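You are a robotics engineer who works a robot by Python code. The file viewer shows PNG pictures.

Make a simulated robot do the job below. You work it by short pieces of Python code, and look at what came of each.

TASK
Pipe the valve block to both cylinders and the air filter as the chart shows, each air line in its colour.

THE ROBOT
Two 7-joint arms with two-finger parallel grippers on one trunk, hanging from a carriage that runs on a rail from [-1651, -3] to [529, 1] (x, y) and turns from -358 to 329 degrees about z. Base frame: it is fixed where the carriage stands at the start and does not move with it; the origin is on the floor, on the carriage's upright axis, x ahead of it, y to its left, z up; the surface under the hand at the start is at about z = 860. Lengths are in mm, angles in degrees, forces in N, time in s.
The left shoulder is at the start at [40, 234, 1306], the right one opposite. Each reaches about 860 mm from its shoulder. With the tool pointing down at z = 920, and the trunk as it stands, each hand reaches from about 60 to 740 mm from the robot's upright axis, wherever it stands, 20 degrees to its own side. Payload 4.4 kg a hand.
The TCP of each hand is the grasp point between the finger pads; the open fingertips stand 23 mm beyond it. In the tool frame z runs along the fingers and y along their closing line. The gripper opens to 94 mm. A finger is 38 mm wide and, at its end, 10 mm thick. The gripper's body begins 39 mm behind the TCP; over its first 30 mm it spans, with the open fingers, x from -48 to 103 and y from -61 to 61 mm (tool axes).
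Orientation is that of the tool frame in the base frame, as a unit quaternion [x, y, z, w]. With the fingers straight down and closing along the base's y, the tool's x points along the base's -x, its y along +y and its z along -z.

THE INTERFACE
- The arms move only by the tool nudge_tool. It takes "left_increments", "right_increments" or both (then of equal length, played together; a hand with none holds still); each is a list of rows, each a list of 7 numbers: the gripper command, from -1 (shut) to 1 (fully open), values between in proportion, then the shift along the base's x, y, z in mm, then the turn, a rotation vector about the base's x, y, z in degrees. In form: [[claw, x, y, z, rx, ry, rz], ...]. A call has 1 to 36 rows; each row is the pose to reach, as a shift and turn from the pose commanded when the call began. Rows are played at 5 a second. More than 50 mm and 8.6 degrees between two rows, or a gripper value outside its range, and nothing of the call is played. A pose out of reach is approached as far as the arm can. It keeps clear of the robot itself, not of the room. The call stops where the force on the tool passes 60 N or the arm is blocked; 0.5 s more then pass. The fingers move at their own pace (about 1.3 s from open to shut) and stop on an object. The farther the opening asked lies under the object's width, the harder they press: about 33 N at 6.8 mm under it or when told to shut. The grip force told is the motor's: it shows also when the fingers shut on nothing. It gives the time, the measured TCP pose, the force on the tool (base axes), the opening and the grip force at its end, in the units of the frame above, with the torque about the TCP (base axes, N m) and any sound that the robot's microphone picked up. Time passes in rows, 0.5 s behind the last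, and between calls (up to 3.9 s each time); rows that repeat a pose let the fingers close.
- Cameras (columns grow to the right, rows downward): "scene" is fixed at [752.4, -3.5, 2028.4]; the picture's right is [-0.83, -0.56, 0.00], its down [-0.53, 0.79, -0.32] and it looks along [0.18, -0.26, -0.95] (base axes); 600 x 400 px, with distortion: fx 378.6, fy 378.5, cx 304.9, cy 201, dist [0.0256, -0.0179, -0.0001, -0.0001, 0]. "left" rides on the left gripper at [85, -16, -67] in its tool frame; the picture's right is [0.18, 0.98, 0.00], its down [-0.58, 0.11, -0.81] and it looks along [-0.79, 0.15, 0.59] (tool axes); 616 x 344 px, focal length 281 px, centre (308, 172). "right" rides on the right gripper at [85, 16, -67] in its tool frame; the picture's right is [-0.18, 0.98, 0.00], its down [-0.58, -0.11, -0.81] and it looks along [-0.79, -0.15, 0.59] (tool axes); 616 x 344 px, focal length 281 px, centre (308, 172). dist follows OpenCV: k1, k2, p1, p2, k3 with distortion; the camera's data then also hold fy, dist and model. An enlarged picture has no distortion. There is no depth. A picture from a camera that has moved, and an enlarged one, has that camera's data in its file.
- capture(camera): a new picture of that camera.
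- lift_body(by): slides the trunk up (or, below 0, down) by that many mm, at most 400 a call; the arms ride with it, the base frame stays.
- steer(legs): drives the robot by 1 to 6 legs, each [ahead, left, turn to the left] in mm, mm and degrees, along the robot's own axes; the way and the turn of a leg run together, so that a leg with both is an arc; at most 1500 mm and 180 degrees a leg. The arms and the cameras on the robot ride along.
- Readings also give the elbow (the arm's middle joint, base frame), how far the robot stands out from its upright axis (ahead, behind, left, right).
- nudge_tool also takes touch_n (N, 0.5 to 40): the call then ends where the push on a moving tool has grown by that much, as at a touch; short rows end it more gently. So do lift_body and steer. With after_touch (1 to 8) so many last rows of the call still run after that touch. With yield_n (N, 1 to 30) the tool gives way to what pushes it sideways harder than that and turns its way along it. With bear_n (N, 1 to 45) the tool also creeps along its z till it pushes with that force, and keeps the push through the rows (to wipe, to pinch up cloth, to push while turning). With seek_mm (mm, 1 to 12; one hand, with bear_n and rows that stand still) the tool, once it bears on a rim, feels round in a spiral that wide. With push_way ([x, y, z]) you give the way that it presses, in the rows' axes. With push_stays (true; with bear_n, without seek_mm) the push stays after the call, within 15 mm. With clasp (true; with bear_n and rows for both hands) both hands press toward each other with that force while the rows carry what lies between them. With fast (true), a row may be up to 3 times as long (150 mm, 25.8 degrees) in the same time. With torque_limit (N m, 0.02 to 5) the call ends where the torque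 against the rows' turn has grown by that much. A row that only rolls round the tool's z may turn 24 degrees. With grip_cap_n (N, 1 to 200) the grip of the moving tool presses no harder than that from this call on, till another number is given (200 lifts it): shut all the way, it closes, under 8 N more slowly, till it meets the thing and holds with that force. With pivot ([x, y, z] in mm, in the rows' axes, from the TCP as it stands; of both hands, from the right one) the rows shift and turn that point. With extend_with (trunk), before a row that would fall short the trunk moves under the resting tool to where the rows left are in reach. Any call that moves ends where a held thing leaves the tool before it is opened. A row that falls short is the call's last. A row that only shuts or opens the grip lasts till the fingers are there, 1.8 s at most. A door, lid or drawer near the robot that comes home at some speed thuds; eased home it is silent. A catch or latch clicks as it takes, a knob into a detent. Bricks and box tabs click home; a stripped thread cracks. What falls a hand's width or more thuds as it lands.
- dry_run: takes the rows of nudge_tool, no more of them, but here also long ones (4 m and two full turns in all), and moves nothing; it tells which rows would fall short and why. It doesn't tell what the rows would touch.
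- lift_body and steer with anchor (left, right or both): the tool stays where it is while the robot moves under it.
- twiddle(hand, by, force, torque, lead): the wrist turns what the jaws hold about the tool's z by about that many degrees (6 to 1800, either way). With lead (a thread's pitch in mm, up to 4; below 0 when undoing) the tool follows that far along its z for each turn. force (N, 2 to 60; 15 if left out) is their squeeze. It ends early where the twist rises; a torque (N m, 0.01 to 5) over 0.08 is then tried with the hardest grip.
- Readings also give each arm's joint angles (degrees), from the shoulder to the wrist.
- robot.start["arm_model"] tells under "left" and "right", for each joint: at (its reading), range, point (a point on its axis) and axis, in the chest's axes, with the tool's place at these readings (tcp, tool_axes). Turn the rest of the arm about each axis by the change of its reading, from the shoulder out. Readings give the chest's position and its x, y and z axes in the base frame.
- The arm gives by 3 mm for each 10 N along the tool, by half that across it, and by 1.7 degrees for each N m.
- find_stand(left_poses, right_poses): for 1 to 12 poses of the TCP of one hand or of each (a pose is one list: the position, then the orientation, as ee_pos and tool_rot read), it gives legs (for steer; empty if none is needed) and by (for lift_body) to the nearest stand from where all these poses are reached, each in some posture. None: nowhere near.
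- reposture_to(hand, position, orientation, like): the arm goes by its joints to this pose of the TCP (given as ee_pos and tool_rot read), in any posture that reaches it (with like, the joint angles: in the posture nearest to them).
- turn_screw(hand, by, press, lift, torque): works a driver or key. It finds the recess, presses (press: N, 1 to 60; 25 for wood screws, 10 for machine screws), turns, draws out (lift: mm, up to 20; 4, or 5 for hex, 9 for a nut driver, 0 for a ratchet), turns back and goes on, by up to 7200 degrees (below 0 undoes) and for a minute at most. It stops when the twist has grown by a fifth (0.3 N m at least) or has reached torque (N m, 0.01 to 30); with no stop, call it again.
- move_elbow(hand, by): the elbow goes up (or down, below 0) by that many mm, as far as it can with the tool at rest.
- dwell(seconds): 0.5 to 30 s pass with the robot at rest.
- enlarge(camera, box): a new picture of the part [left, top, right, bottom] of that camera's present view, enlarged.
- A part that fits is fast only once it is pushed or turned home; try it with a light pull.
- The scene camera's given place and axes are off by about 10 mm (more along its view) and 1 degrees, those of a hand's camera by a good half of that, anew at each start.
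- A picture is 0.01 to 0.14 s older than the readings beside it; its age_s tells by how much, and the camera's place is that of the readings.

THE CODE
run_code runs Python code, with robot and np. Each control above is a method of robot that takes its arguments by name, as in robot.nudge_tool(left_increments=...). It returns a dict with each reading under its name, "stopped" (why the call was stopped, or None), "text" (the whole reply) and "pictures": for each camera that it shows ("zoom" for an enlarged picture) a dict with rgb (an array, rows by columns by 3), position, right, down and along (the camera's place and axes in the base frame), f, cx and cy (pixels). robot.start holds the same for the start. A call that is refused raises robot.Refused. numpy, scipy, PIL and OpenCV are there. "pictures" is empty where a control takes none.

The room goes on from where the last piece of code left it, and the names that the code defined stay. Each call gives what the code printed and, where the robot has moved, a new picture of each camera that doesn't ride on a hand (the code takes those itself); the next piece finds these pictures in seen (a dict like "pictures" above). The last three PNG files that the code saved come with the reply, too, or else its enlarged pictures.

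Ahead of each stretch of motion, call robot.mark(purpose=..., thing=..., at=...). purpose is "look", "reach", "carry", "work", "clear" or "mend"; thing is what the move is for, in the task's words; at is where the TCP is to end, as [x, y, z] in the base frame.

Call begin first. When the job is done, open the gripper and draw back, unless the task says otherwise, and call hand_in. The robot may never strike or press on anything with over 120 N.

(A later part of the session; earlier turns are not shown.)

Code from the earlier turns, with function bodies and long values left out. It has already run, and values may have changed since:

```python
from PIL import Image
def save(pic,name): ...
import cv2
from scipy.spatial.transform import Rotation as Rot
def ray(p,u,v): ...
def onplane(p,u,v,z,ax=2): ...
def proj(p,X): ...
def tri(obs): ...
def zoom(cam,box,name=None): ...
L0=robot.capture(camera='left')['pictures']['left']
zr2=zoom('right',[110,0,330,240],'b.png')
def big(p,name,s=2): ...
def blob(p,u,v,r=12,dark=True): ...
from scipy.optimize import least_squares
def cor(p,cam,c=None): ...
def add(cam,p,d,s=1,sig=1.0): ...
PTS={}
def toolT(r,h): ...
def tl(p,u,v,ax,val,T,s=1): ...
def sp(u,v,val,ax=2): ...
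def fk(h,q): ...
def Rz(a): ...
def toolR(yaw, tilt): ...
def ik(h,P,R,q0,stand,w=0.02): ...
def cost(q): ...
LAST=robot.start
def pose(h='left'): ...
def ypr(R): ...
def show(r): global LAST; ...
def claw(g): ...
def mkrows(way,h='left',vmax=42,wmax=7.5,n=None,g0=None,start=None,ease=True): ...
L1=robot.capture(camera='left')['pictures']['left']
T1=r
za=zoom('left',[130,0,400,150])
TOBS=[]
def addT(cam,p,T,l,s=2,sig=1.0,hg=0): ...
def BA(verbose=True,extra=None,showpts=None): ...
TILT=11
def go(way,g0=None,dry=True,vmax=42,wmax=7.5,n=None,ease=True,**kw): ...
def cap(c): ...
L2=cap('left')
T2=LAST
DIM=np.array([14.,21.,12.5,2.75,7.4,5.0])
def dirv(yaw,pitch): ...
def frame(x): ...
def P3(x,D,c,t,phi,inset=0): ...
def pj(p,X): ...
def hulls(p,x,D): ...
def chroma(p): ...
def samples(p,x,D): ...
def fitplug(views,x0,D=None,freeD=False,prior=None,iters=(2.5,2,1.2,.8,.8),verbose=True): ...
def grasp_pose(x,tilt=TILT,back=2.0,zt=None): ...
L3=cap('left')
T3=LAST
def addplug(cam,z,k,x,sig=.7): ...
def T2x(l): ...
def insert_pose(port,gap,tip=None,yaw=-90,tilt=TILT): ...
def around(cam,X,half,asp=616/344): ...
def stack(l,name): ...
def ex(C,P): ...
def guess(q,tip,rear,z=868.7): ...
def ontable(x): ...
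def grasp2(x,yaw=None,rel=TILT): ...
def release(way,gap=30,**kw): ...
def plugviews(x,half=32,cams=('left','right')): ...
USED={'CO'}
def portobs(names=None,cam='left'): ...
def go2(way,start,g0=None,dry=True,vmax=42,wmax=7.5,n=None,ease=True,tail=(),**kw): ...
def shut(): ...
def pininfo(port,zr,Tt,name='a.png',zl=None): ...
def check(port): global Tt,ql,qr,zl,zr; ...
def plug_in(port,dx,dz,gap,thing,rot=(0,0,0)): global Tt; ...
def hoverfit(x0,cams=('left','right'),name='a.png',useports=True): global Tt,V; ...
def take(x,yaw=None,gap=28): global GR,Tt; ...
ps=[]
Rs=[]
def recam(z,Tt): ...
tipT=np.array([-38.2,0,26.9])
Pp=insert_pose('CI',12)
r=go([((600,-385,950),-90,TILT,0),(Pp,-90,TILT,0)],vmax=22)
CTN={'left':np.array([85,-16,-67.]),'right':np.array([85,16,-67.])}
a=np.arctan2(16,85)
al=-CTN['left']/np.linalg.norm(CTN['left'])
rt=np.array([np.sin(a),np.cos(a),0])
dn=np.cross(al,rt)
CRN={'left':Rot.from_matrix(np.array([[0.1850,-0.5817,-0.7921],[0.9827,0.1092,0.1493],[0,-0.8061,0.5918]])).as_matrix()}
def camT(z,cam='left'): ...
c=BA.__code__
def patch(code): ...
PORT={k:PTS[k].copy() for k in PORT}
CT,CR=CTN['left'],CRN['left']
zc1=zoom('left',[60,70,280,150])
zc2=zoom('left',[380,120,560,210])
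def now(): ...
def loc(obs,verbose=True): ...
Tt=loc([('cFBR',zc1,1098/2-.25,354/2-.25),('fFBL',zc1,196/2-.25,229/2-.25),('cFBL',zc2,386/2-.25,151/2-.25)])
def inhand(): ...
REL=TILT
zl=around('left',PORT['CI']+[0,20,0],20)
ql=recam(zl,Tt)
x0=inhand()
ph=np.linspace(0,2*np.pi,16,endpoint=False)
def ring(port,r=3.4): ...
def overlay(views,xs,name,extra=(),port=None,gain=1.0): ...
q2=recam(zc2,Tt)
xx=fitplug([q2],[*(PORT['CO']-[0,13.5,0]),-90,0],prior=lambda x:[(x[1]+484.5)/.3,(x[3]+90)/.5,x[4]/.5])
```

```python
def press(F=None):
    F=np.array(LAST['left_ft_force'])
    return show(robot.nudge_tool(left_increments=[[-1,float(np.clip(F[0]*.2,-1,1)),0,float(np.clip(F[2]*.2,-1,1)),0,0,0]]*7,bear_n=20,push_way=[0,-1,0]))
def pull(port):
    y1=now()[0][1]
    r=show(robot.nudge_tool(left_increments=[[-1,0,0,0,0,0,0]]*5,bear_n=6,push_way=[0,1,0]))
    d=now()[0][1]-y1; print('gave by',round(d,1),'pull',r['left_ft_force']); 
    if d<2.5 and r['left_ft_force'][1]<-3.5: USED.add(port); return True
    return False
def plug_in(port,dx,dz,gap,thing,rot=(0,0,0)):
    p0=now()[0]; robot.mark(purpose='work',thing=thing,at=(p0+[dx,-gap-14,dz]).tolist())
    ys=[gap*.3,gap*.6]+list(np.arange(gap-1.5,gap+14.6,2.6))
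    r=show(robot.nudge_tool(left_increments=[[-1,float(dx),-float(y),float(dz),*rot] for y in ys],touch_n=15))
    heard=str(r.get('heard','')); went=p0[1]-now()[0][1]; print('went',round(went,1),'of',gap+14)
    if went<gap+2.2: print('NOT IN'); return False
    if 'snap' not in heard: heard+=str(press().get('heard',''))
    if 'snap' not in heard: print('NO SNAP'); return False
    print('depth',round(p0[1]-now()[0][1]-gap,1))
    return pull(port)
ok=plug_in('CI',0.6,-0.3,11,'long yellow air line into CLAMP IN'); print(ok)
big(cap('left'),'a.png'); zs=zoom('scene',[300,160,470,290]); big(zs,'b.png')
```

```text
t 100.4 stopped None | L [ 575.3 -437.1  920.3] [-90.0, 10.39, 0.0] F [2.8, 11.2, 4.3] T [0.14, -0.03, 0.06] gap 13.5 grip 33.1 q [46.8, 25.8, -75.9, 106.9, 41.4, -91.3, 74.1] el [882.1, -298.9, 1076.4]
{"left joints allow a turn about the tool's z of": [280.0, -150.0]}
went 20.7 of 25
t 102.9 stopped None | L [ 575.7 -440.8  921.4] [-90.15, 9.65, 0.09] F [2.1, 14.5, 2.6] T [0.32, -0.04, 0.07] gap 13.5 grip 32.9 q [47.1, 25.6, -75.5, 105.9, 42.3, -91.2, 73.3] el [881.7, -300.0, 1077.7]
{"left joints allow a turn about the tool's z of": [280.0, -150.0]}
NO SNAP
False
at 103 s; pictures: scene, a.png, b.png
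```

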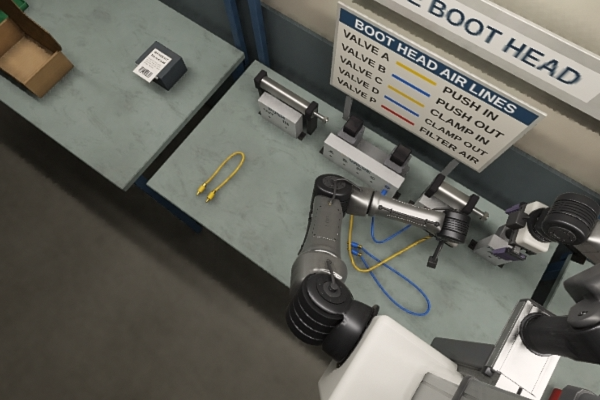

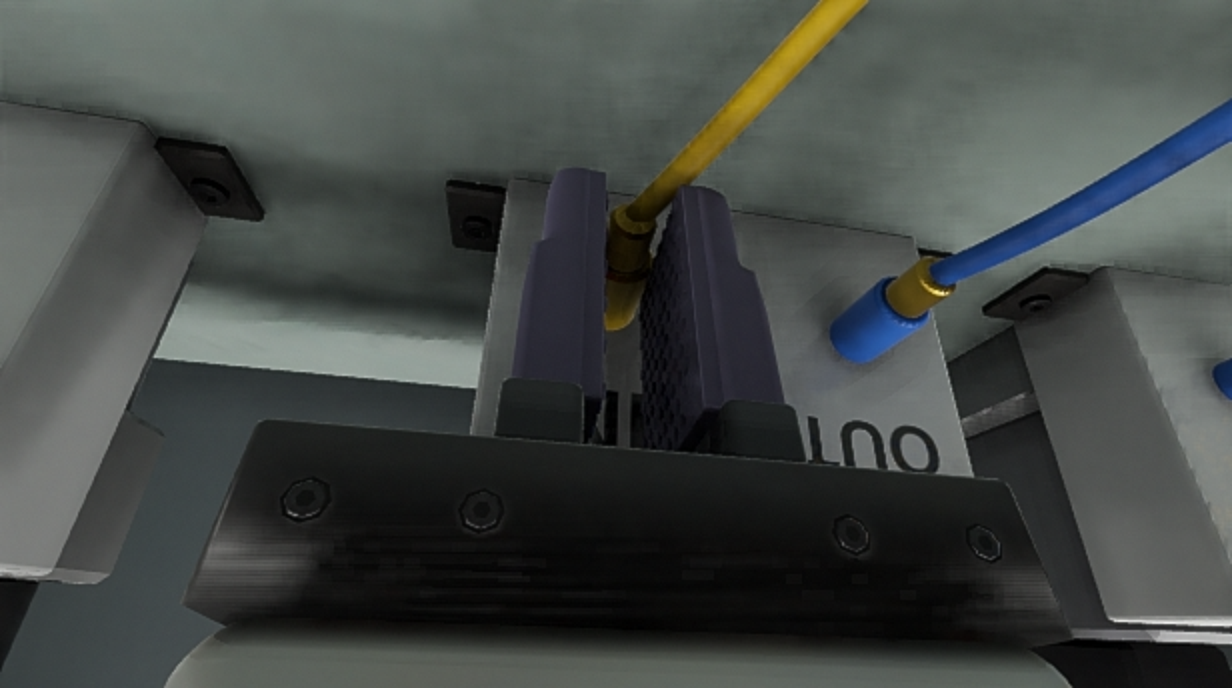

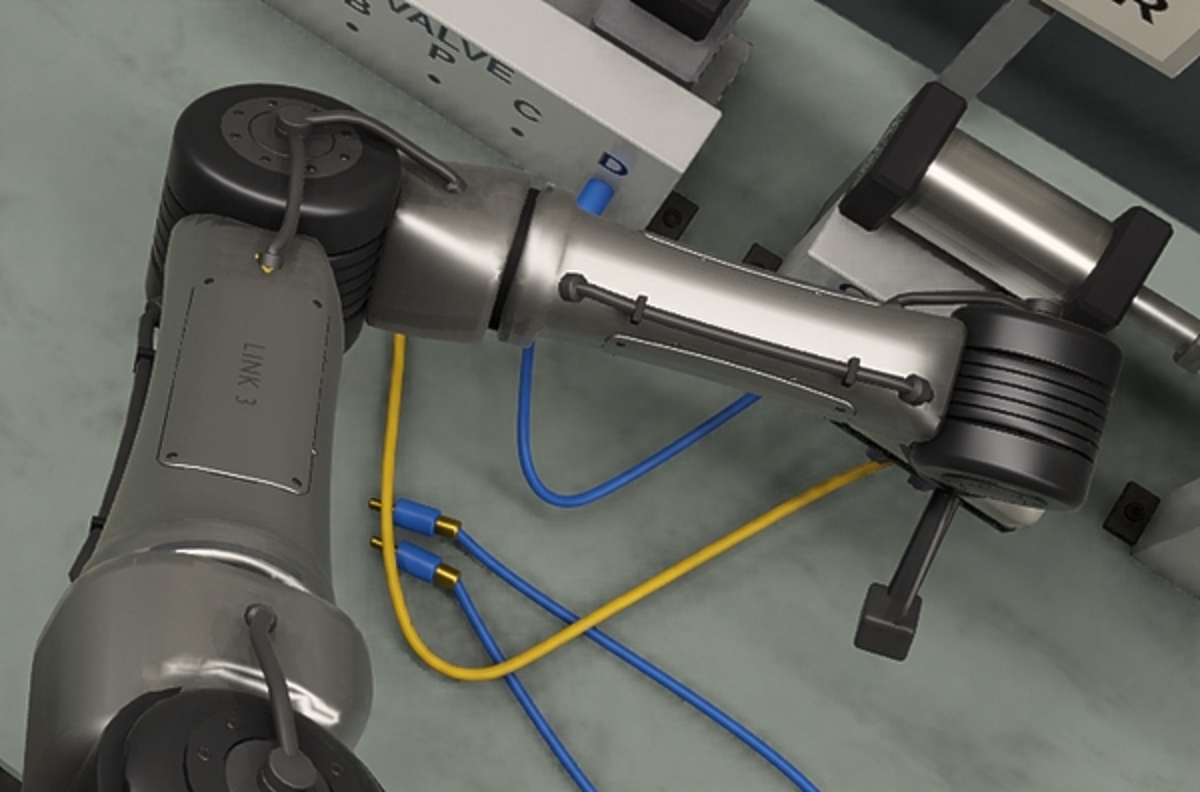

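```python
print(LAST.get('left_mean force'))
Tt=now(); x0=inhand(); print(Tt[0],ypr(Tt[1]),x0[:3]-PORT['CI'])
zl=around('left',PORT['CI']+[0,15,0],26); zr=zoom('right',[230,0,350,70])
overlay([recam(zl,Tt),cor(zr,'right')],[x0],'a.png',extra=[PTS['cFBR']],port='CI',gain=1.4)
```

```text
[1.85, 16.04, 3.01]
[ 575.7 -441.7  921.5] (np.float64(-90.04848198247424), np.float64(9.80398642183281), np.float64(0.006051612712877258)) [  0.7 -12.9   0.1]
at 103 s; pictures: a.png
```

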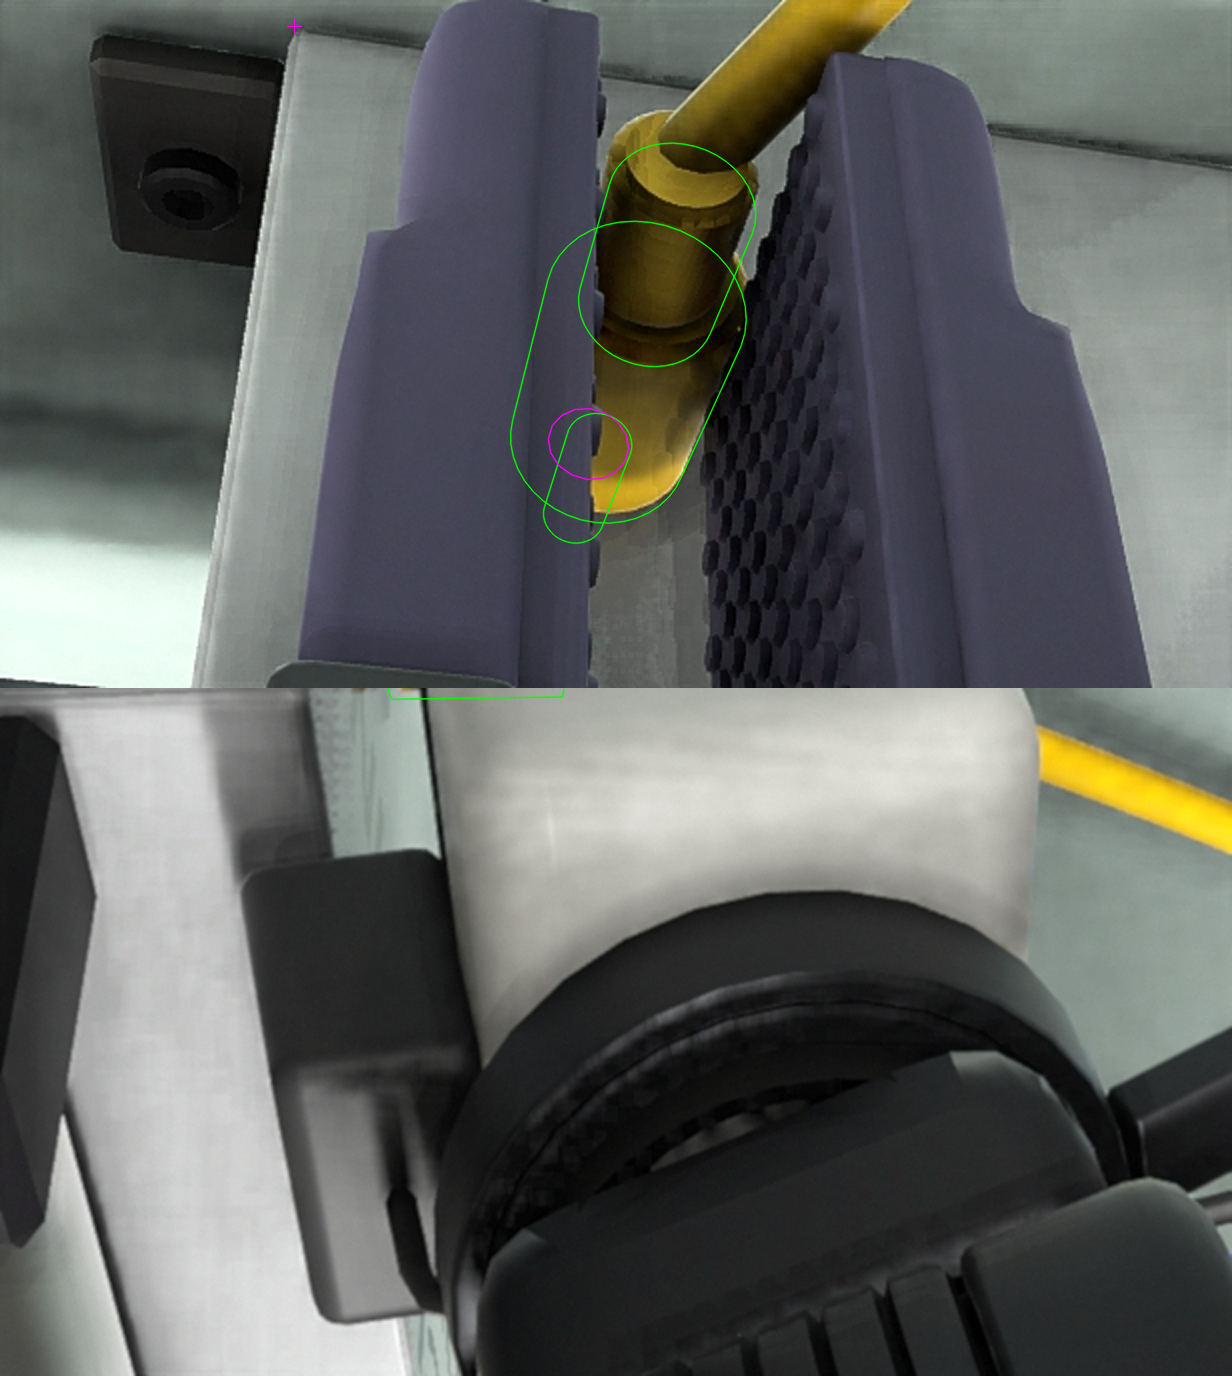

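```python
r=show(robot.nudge_tool(left_increments=[[-1,.3,0,.2,0,0,0]]*7,bear_n=28,push_way=[0,-1,0])); print(r.get('left_mean force'))
Tt=now(); x0=inhand(); print(Tt[0],ypr(Tt[1]),x0[:3]-PORT['CI'])
zl=around('left',PORT['CI']+[0,15,0],26)
overlay([recam(zl,Tt)],[x0],'a.png',extra=[PTS['cFBR']],port='CI',gain=1.4)
```

```text
t 105.0 stopped None | L [ 575.5 -443.9  921. ] [-90.16, 9.08, 0.01] F [2.6, 25.2, 5.5] T [0.5, -0.09, 0.05] gap 13.5 grip 32.8 q [47.5, 25.3, -75.2, 104.9, 43.1, -91.2, 72.3] el [878.3, -300.4, 1079.0]
{"left joints allow a turn about the tool's z of": [280.0, -150.0]}
[2.01, 23.83, 5.68]
[ 575.  -443.8  921.2] (np.float64(-90.29520565849934), np.float64(9.12547941625949), np.float64(0.10134410622579165)) [ -0.1 -14.8  -0.7]
at 105 s; pictures: scene, a.png
```

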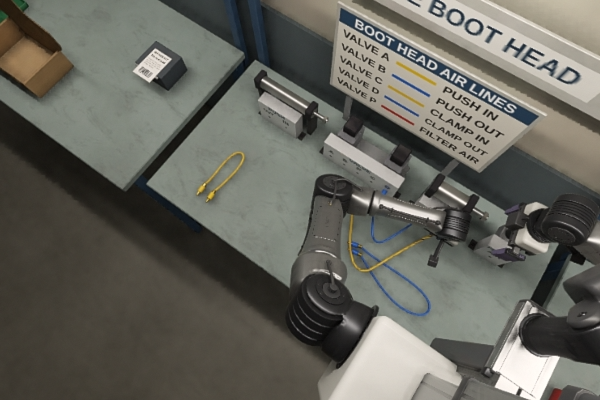

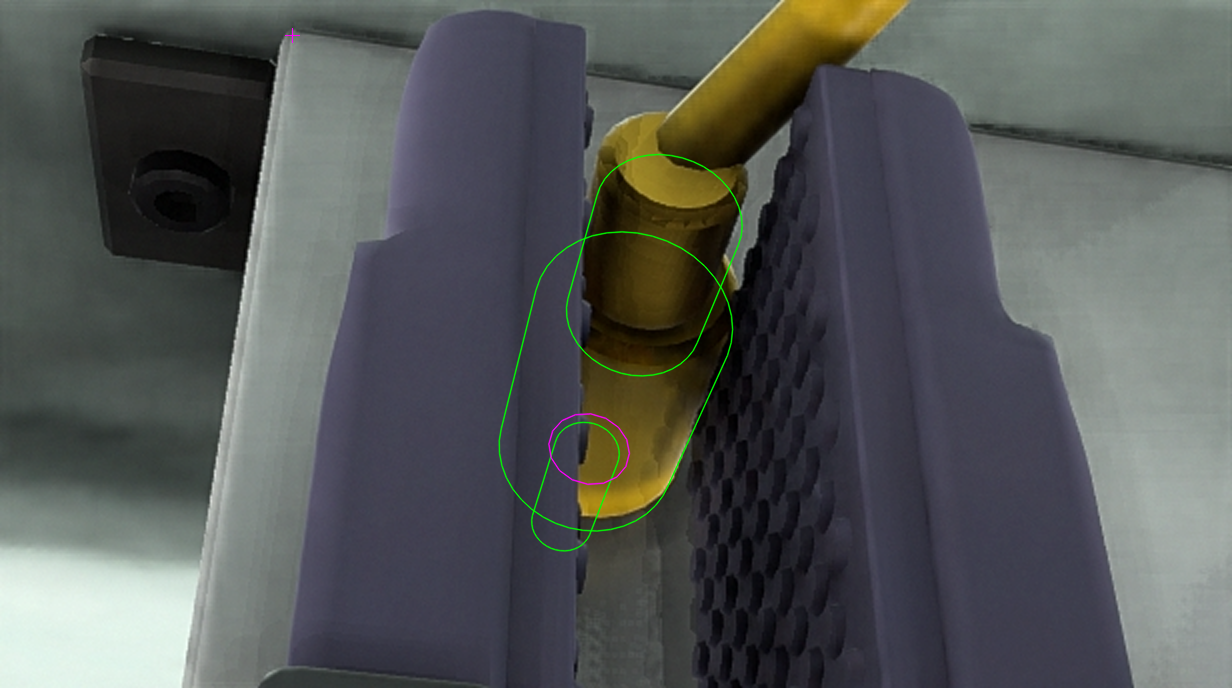

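```python
zl=around('left',PORT['CI']+[0,15,0],22); zl2=around('left',PORT['CO']+[0,15,0],22)
seat=lambda k,g=0.3: np.r_[PORT[k]-[0,14-g,0],-90,0]
Tt=camT(zl)
overlay([recam(zl,Tt),recam(zl2,Tt)],[seat('CI'),seat('CO')],'a.png',extra=[PTS['cFBR'],PTS['cFBL']],gain=1.4)
```

```text
at 105 s; pictures: a.png
```

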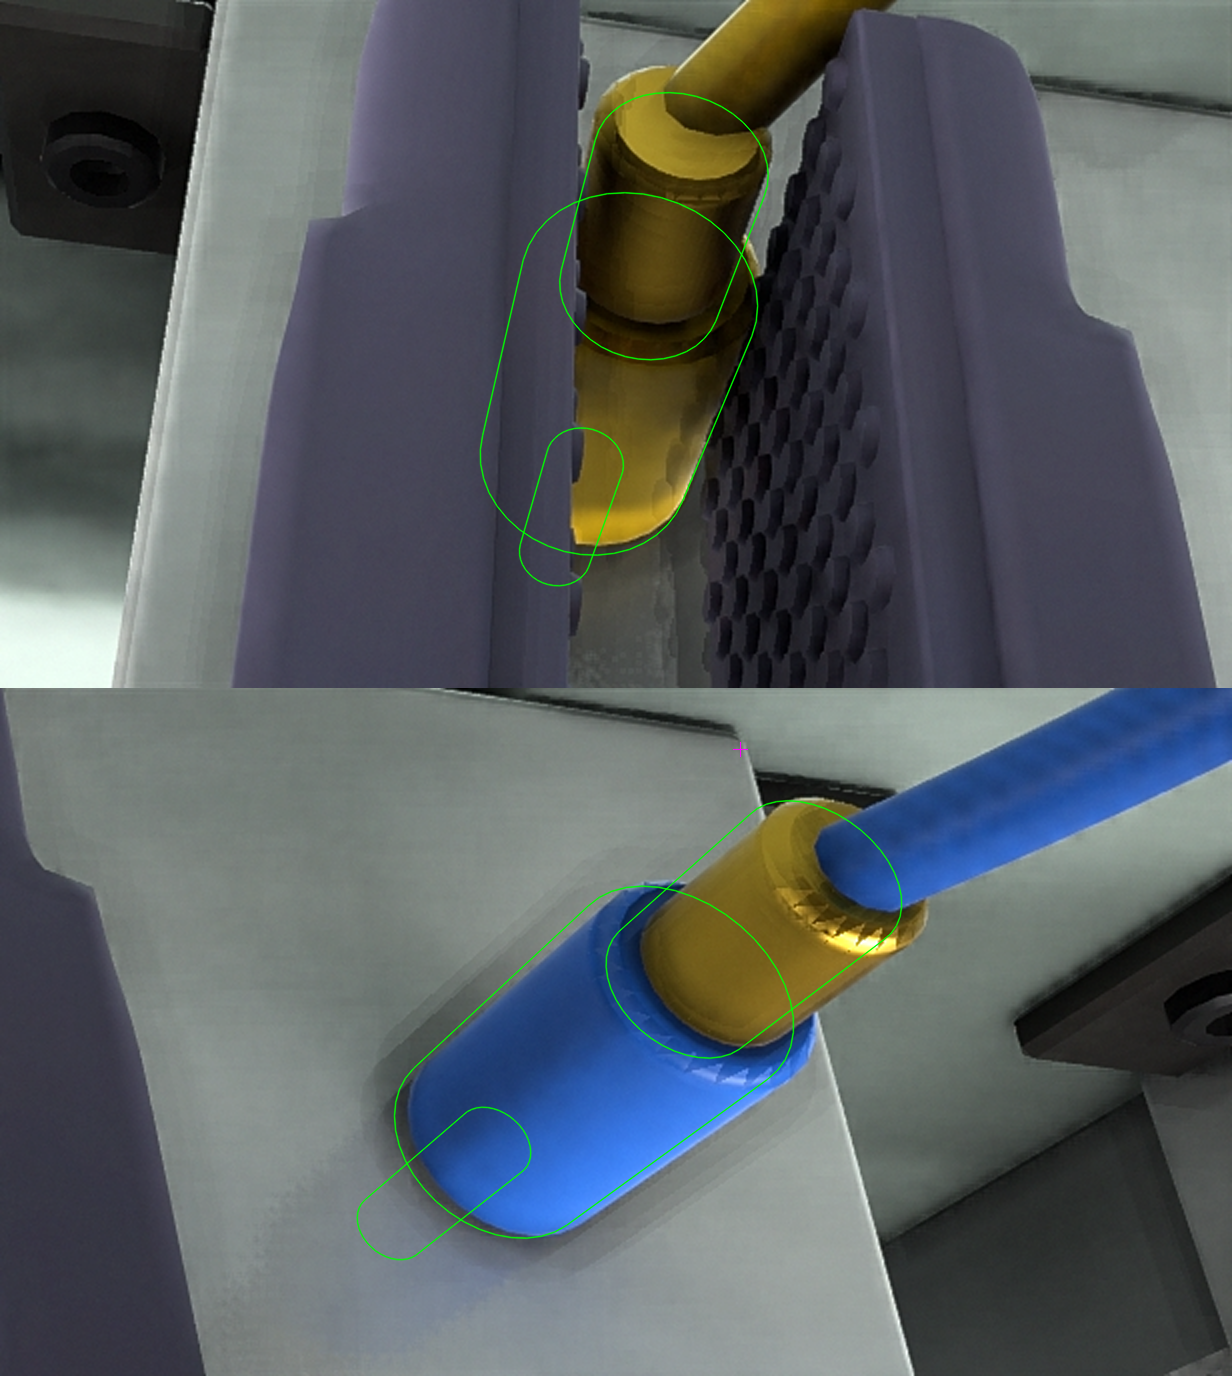

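```python
rows=[[-1,.2,0,.8*k/3,2.4*k/3,0,0] for k in(1,2,3)]+[[-1,.2,0,.8,2.4,0,0]]*4
r=show(robot.nudge_tool(left_increments=rows,pivot=[0,-28,-20],bear_n=22,push_way=[0,-1,0])); print(r.get('left_mean force'))
zl=around('left',PORT['CI']+[0,15,0],22); zl2=around('left',PORT['CO']+[0,15,0],22); Tt=camT(zl); print(Tt[0],ypr(Tt[1]))
overlay([recam(zl,Tt),recam(zl2,Tt)],[seat('CI'),seat('CO')],'a.png',extra=[PTS['cFBR'],PTS['cFBL']],gain=1.4)
```

```text
t 106.6 stopped None | L [ 576.3 -446.7  922.6] [-90.01, 6.97, -0.16] F [2.3, 22.0, 4.8] T [0.37, -0.03, 0.01] gap 13.5 grip 32.9 q [47.6, 25.0, -74.4, 103.9, 45.5, -91.9, 71.6] el [876.2, -306.0, 1079.4]
{"left joints allow a turn about the tool's z of": [280.0, -150.0]}
[1.74, 21.58, 3.81]
[ 573.5 -445.5  922.7] (np.float64(-90.07831489475436), np.float64(7.0283871927706105), np.float64(-0.07282401385875431))
at 107 s; pictures: scene, a.png
```

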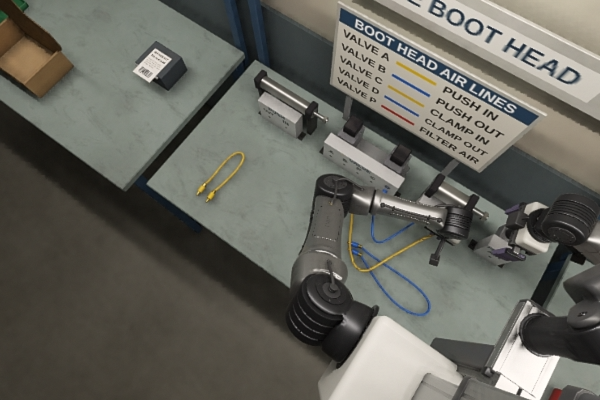

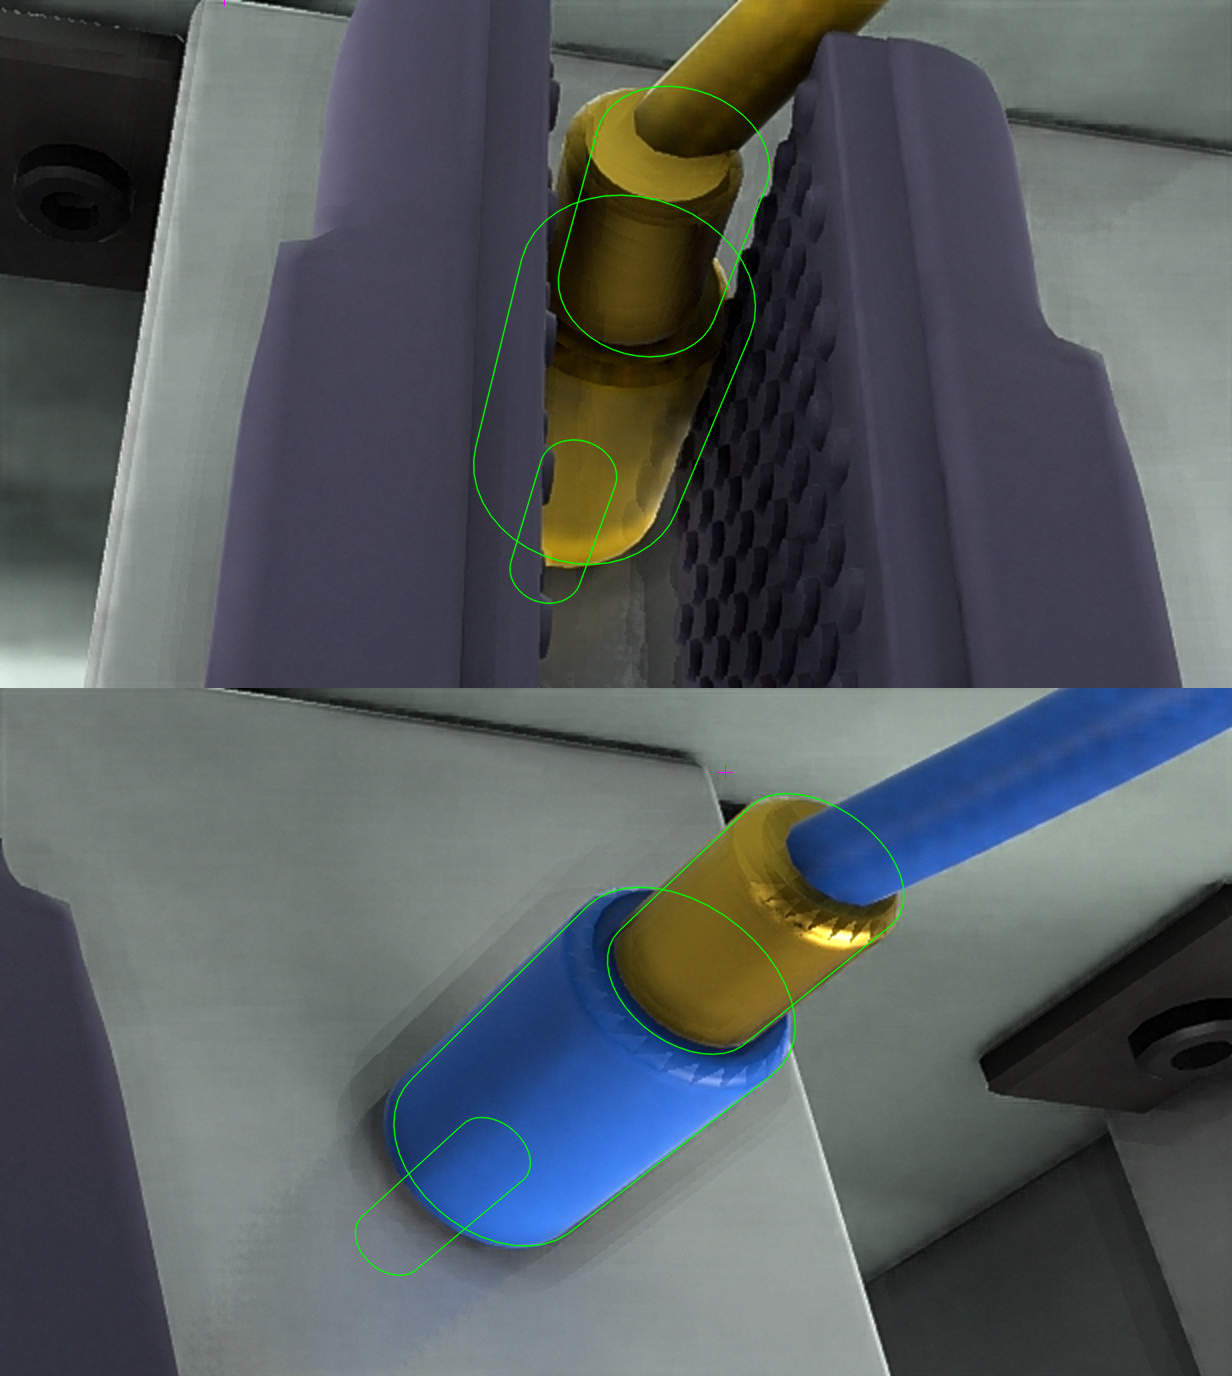

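```python
y1=Tt[0][1]
r=show(robot.nudge_tool(left_increments=[[-1,0,0,0,0,0,0]]*7,bear_n=13,push_way=[0,1,0])); print(r.get('left_mean force'))
zl=around('left',PORT['CI']+[0,15,0],22); zl2=around('left',PORT['CO']+[0,15,0],22); Tt=camT(zl); print(Tt[0],ypr(Tt[1]),'gave',Tt[0][1]-y1)
overlay([recam(zl,Tt),recam(zl2,Tt)],[seat('CI'),seat('CO')],'a.png',extra=[PTS['cFBR'],PTS['cFBL']],gain=1.4)
```

```text
t 108.5 stopped None | L [ 573.7 -436.2  924.1] [-89.86, 8.36, -0.25] F [-1.3, -2.8, -2.7] T [0.08, 0.04, -0.06] gap 13.5 grip 33.0 q [46.5, 25.9, -74.8, 106.8, 43.3, -92.2, 73.5] el [880.9, -298.2, 1072.8]
{"left joints allow a turn about the tool's z of": [280.0, -150.0]}
[-1.22, -3.19, -3.85]
[ 575.1 -436.4  923.4] (np.float64(-89.83519163732328), np.float64(8.3732350246759), np.float64(-0.230365413716355)) gave 9.076348622550768
at 109 s; pictures: scene, a.png
```

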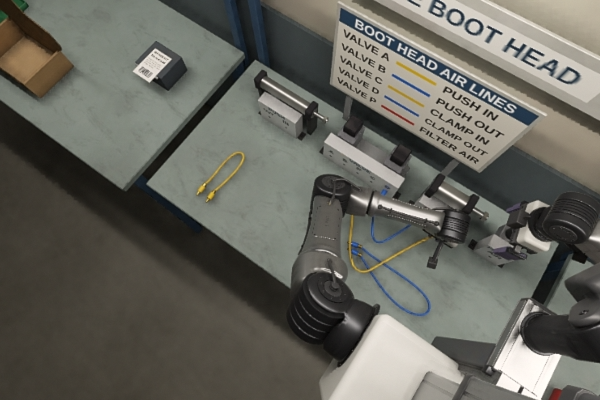

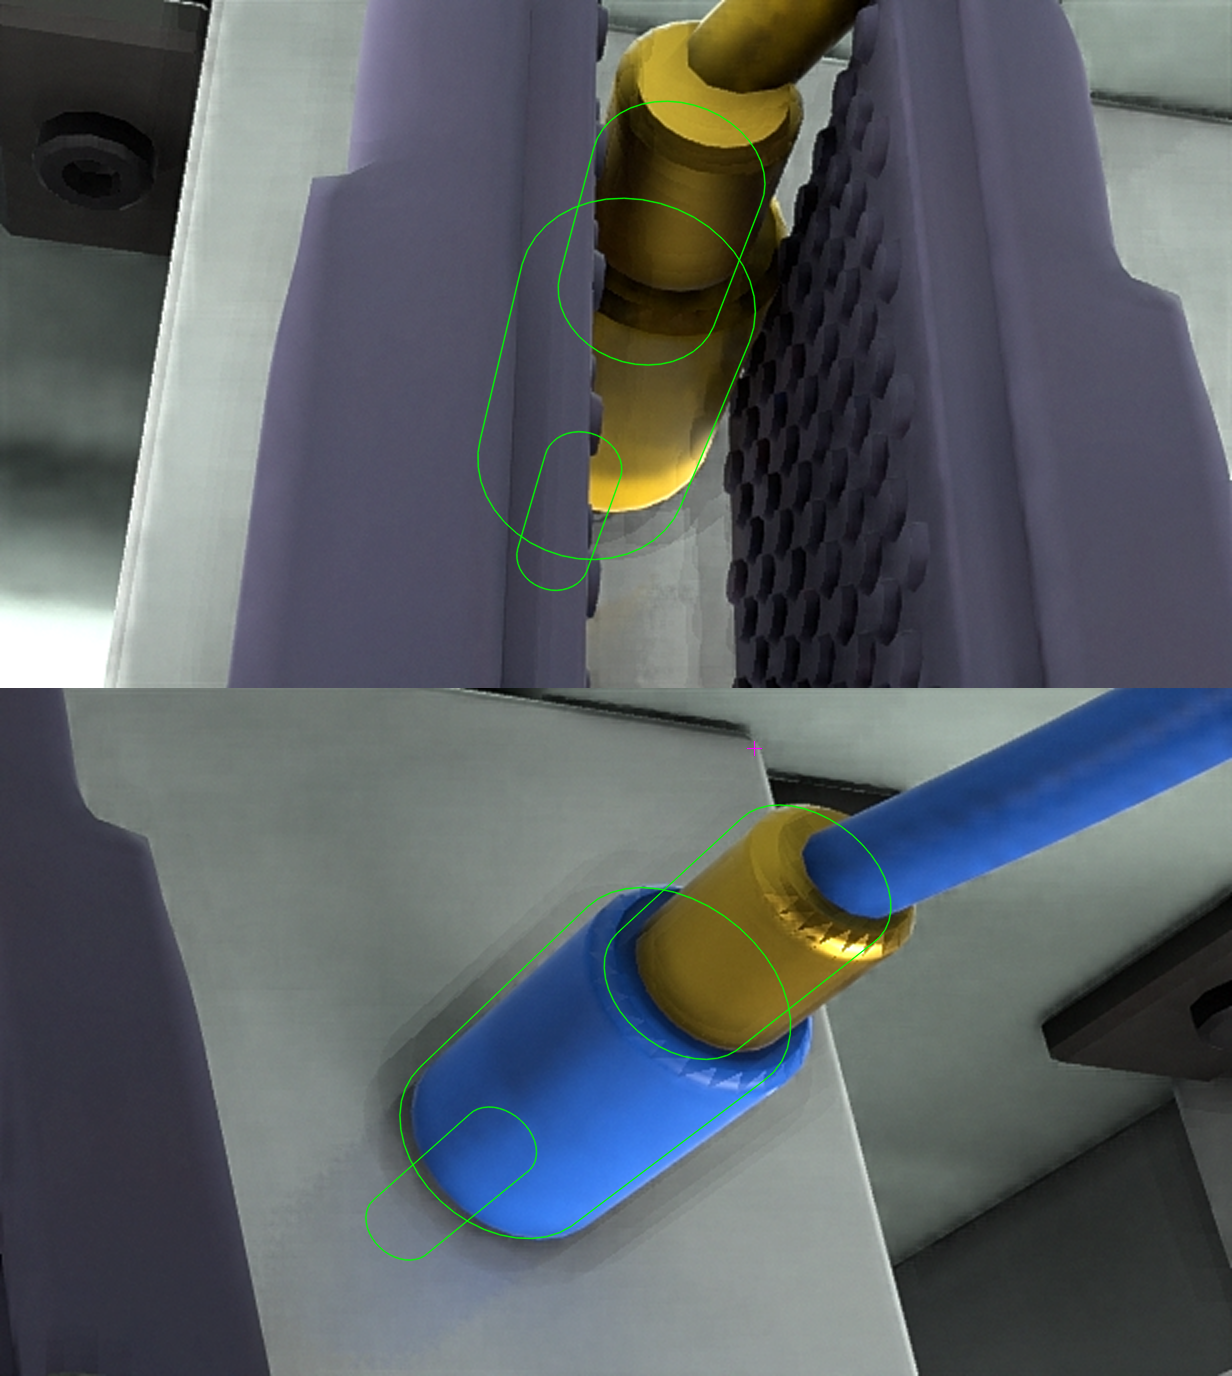

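```python
robot.mark(purpose='mend',thing='long yellow air line into CLAMP IN',at=[575,-421,923])
r=show(robot.nudge_tool(left_increments=[[-1,0,4,-.2,0,0,0],[-1,0,9,-.3,0,0,0],[-1,0,13,-.4,.3,0,0],[-1,0,14.5,-.4,.6,0,0]]))
zl=around('left',PORT['CI']+[0,20,0],22); zc1=zoom('left',[60,60,280,140]); zc2=zoom('left',[380,100,560,200]); Tt=camT(zl); print(Tt[0],ypr(Tt[1]))
REL=7.5; x0=inhand(); print(x0[:3]-PORT['CI'])
overlay([recam(zl,Tt),recam(zc1,Tt),recam(zc2,Tt)],[x0],'a.png',extra=[PTS['cFBR'],PTS['cFBL'],PTS['fFBL']],port='CI',gain=1.4)
```

```text
t 109.8 stopped None | L [ 575.9 -422.1  922.5] [-89.76, 7.78, -0.02] F [0.2, -0.8, -0.8] T [0.01, 0.0, -0.01] gap 13.5 grip 33.1 q [45.6, 26.2, -75.0, 109.0, 43.2, -93.6, 74.9] el [882.9, -293.4, 1072.0]
{"left joints allow a turn about the tool's z of": [280.0, -150.0], 'heard': 'pop'}
[ 575.6 -423.2  923.7] (np.float64(-89.90914130455057), np.float64(7.746834857544441), np.float64(-0.06666206101624968))
[0.7 6.3 0.8]
at 110 s; pictures: scene
```

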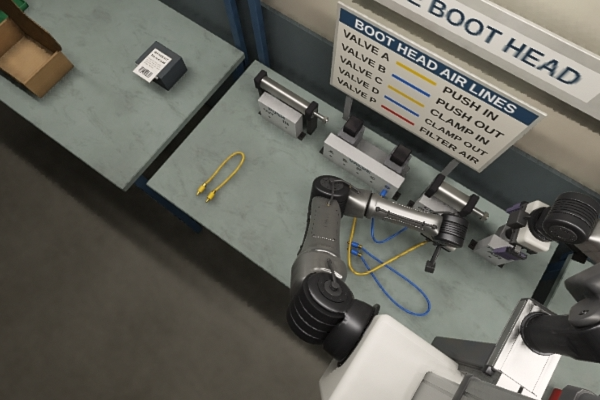

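View /workdir/runs/start0/a.png

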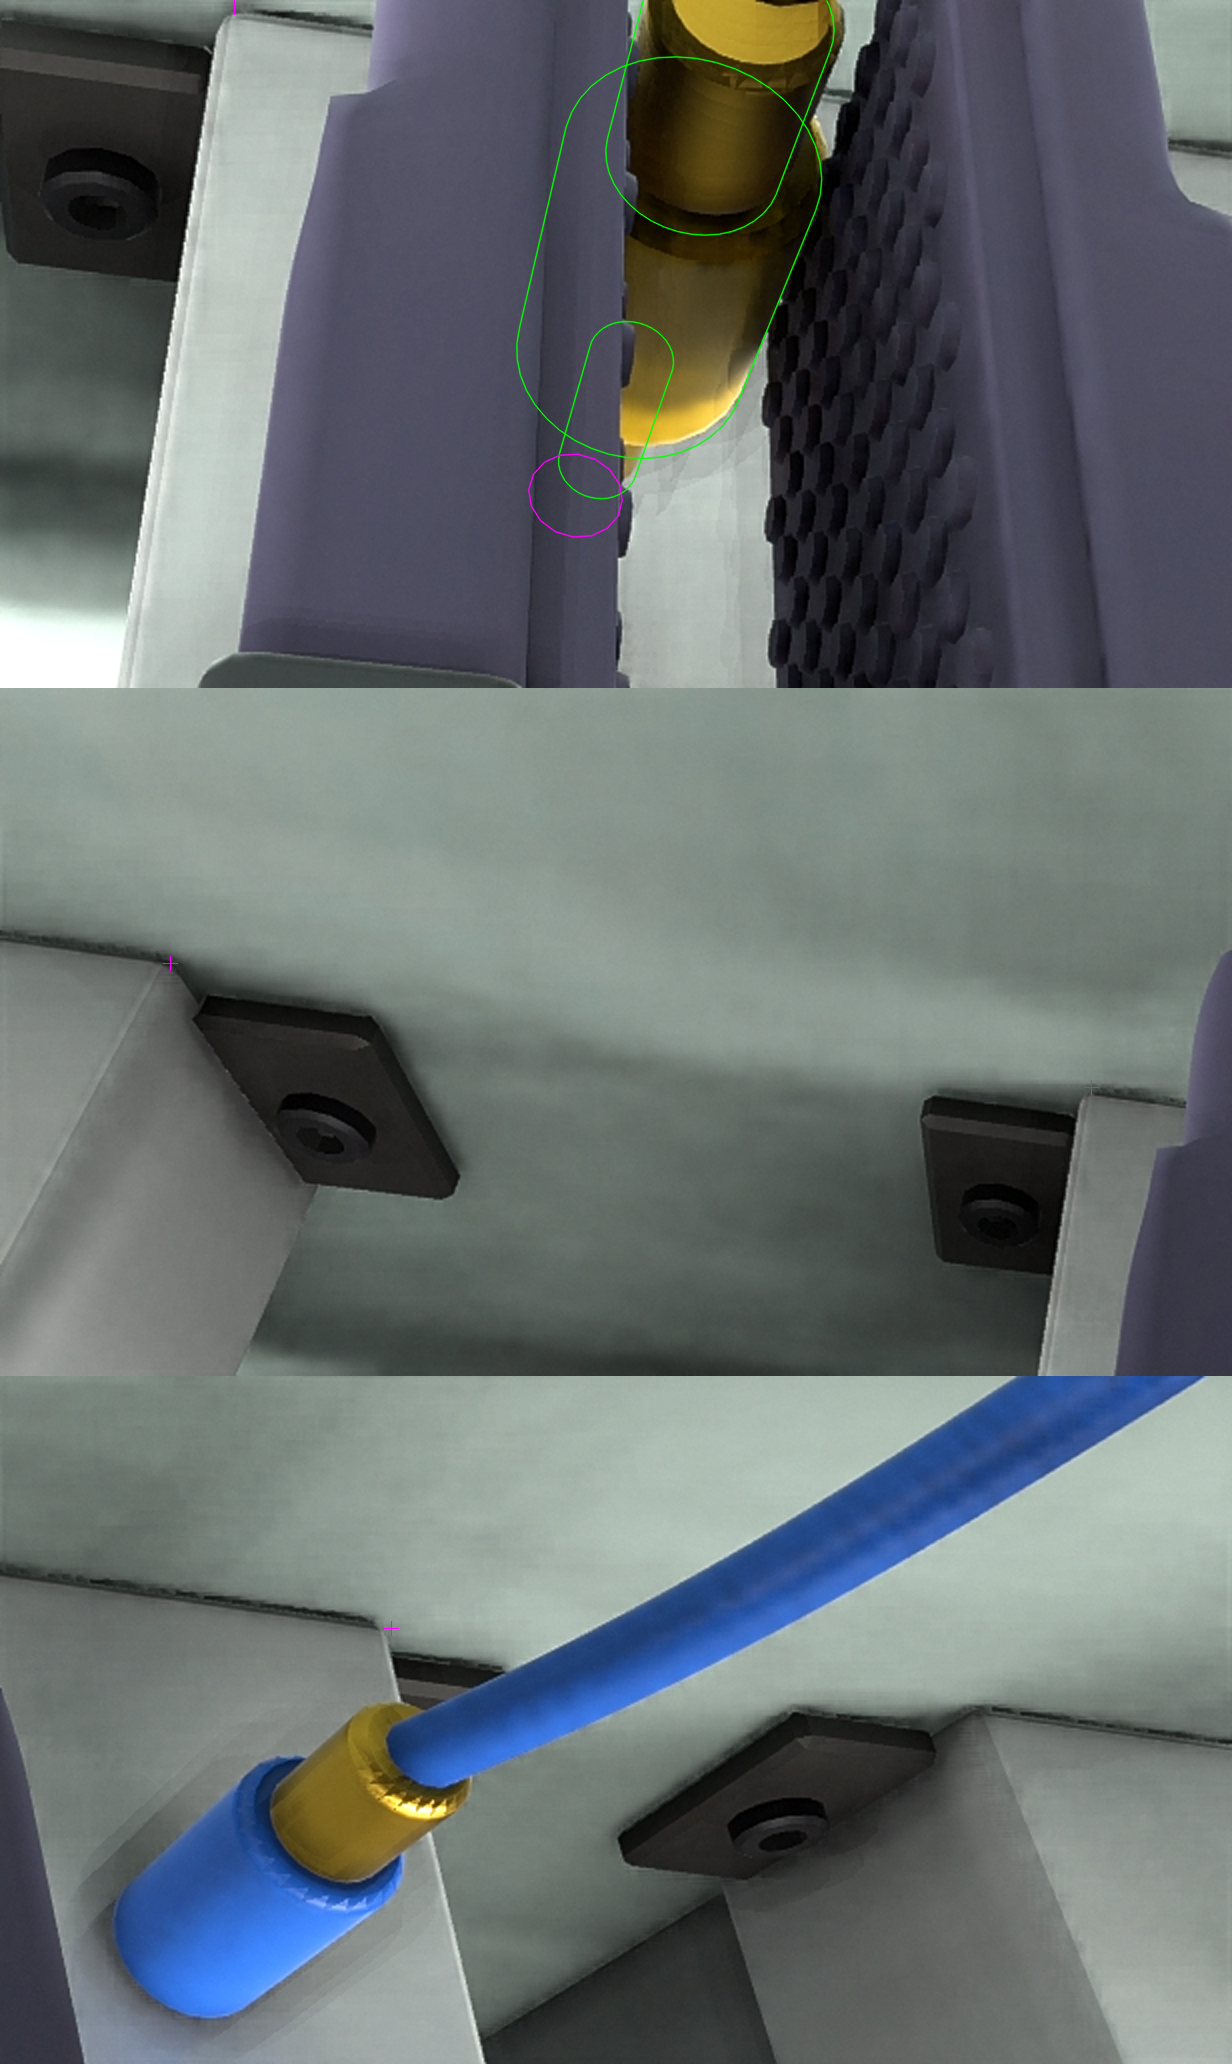

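```python
ok=plug_in('CI',-1.0,-0.2,7.7,'long yellow air line into CLAMP IN'); print(ok)
zl=around('left',PORT['CI']+[0,15,0],22); Tt=camT(zl); print(Tt[0],ypr(Tt[1]))
overlay([recam(zl,Tt)],[seat('CI')],'a.png',extra=[PTS['cFBR']],gain=1.4)
```

```text
t 112.0 stopped None | L [ 575.1 -439.2  924.7] [-89.76, 7.3, -0.02] F [0.7, 8.2, 1.8] T [0.1, -0.03, 0.04] gap 13.5 grip 32.6 q [46.7, 25.3, -74.2, 105.5, 44.5, -92.7, 72.6] el [882.8, -301.3, 1075.6]
{"left joints allow a turn about the tool's z of": [280.0, -150.0]}
went 16.7 of 21.7
t 113.6 stopped None | L [ 575.9 -445.   923.9] [-89.83, 6.73, 0.07] F [2.6, 17.3, 3.5] T [0.29, -0.05, 0.09] gap 13.5 grip 33.1 q [47.2, 24.8, -73.8, 104.0, 45.2, -92.6, 71.6] el [873.9, -305.8, 1077.9]
{"left joints allow a turn about the tool's z of": [270.0, -150.0], 'heard': 'snap'}
depth 14.2
t 114.8 stopped None | L [ 574.6 -442.3  923.4] [-89.6, 7.86, -0.11] F [-0.5, -8.2, -5.4] T [0.03, 0.04, -0.04] gap 13.5 grip 33.1 q [46.5, 25.3, -74.0, 105.3, 43.9, -92.5, 72.4] el [876.8, -301.3, 1076.3]
{"left joints allow a turn about the tool's z of": [280.0, -150.0]}
gave by 1.0 pull [-0.5, -8.2, -5.4]
True
[ 574.1 -444.1  922.8] (np.float64(-89.72181802247846), np.float64(7.86875990391769), np.float64(-0.09140634684918827))
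at 115 s; pictures: scene, a.png
```

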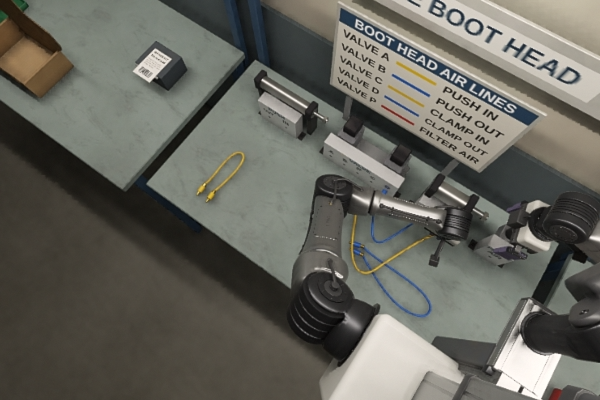

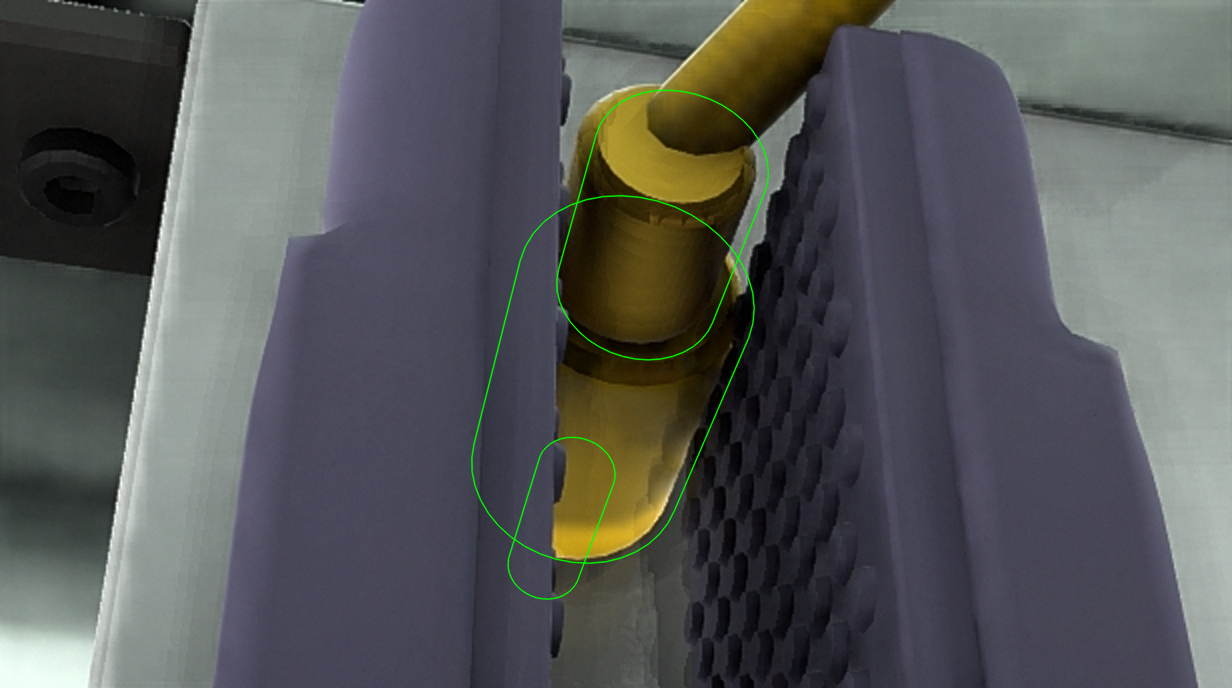

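```python
zr=zoom('right',[275,105,365,160]); big(zr,'a.png'); big(cap('left'),'b.png')
```

```text
at 115 s; pictures: a.png, b.png
```

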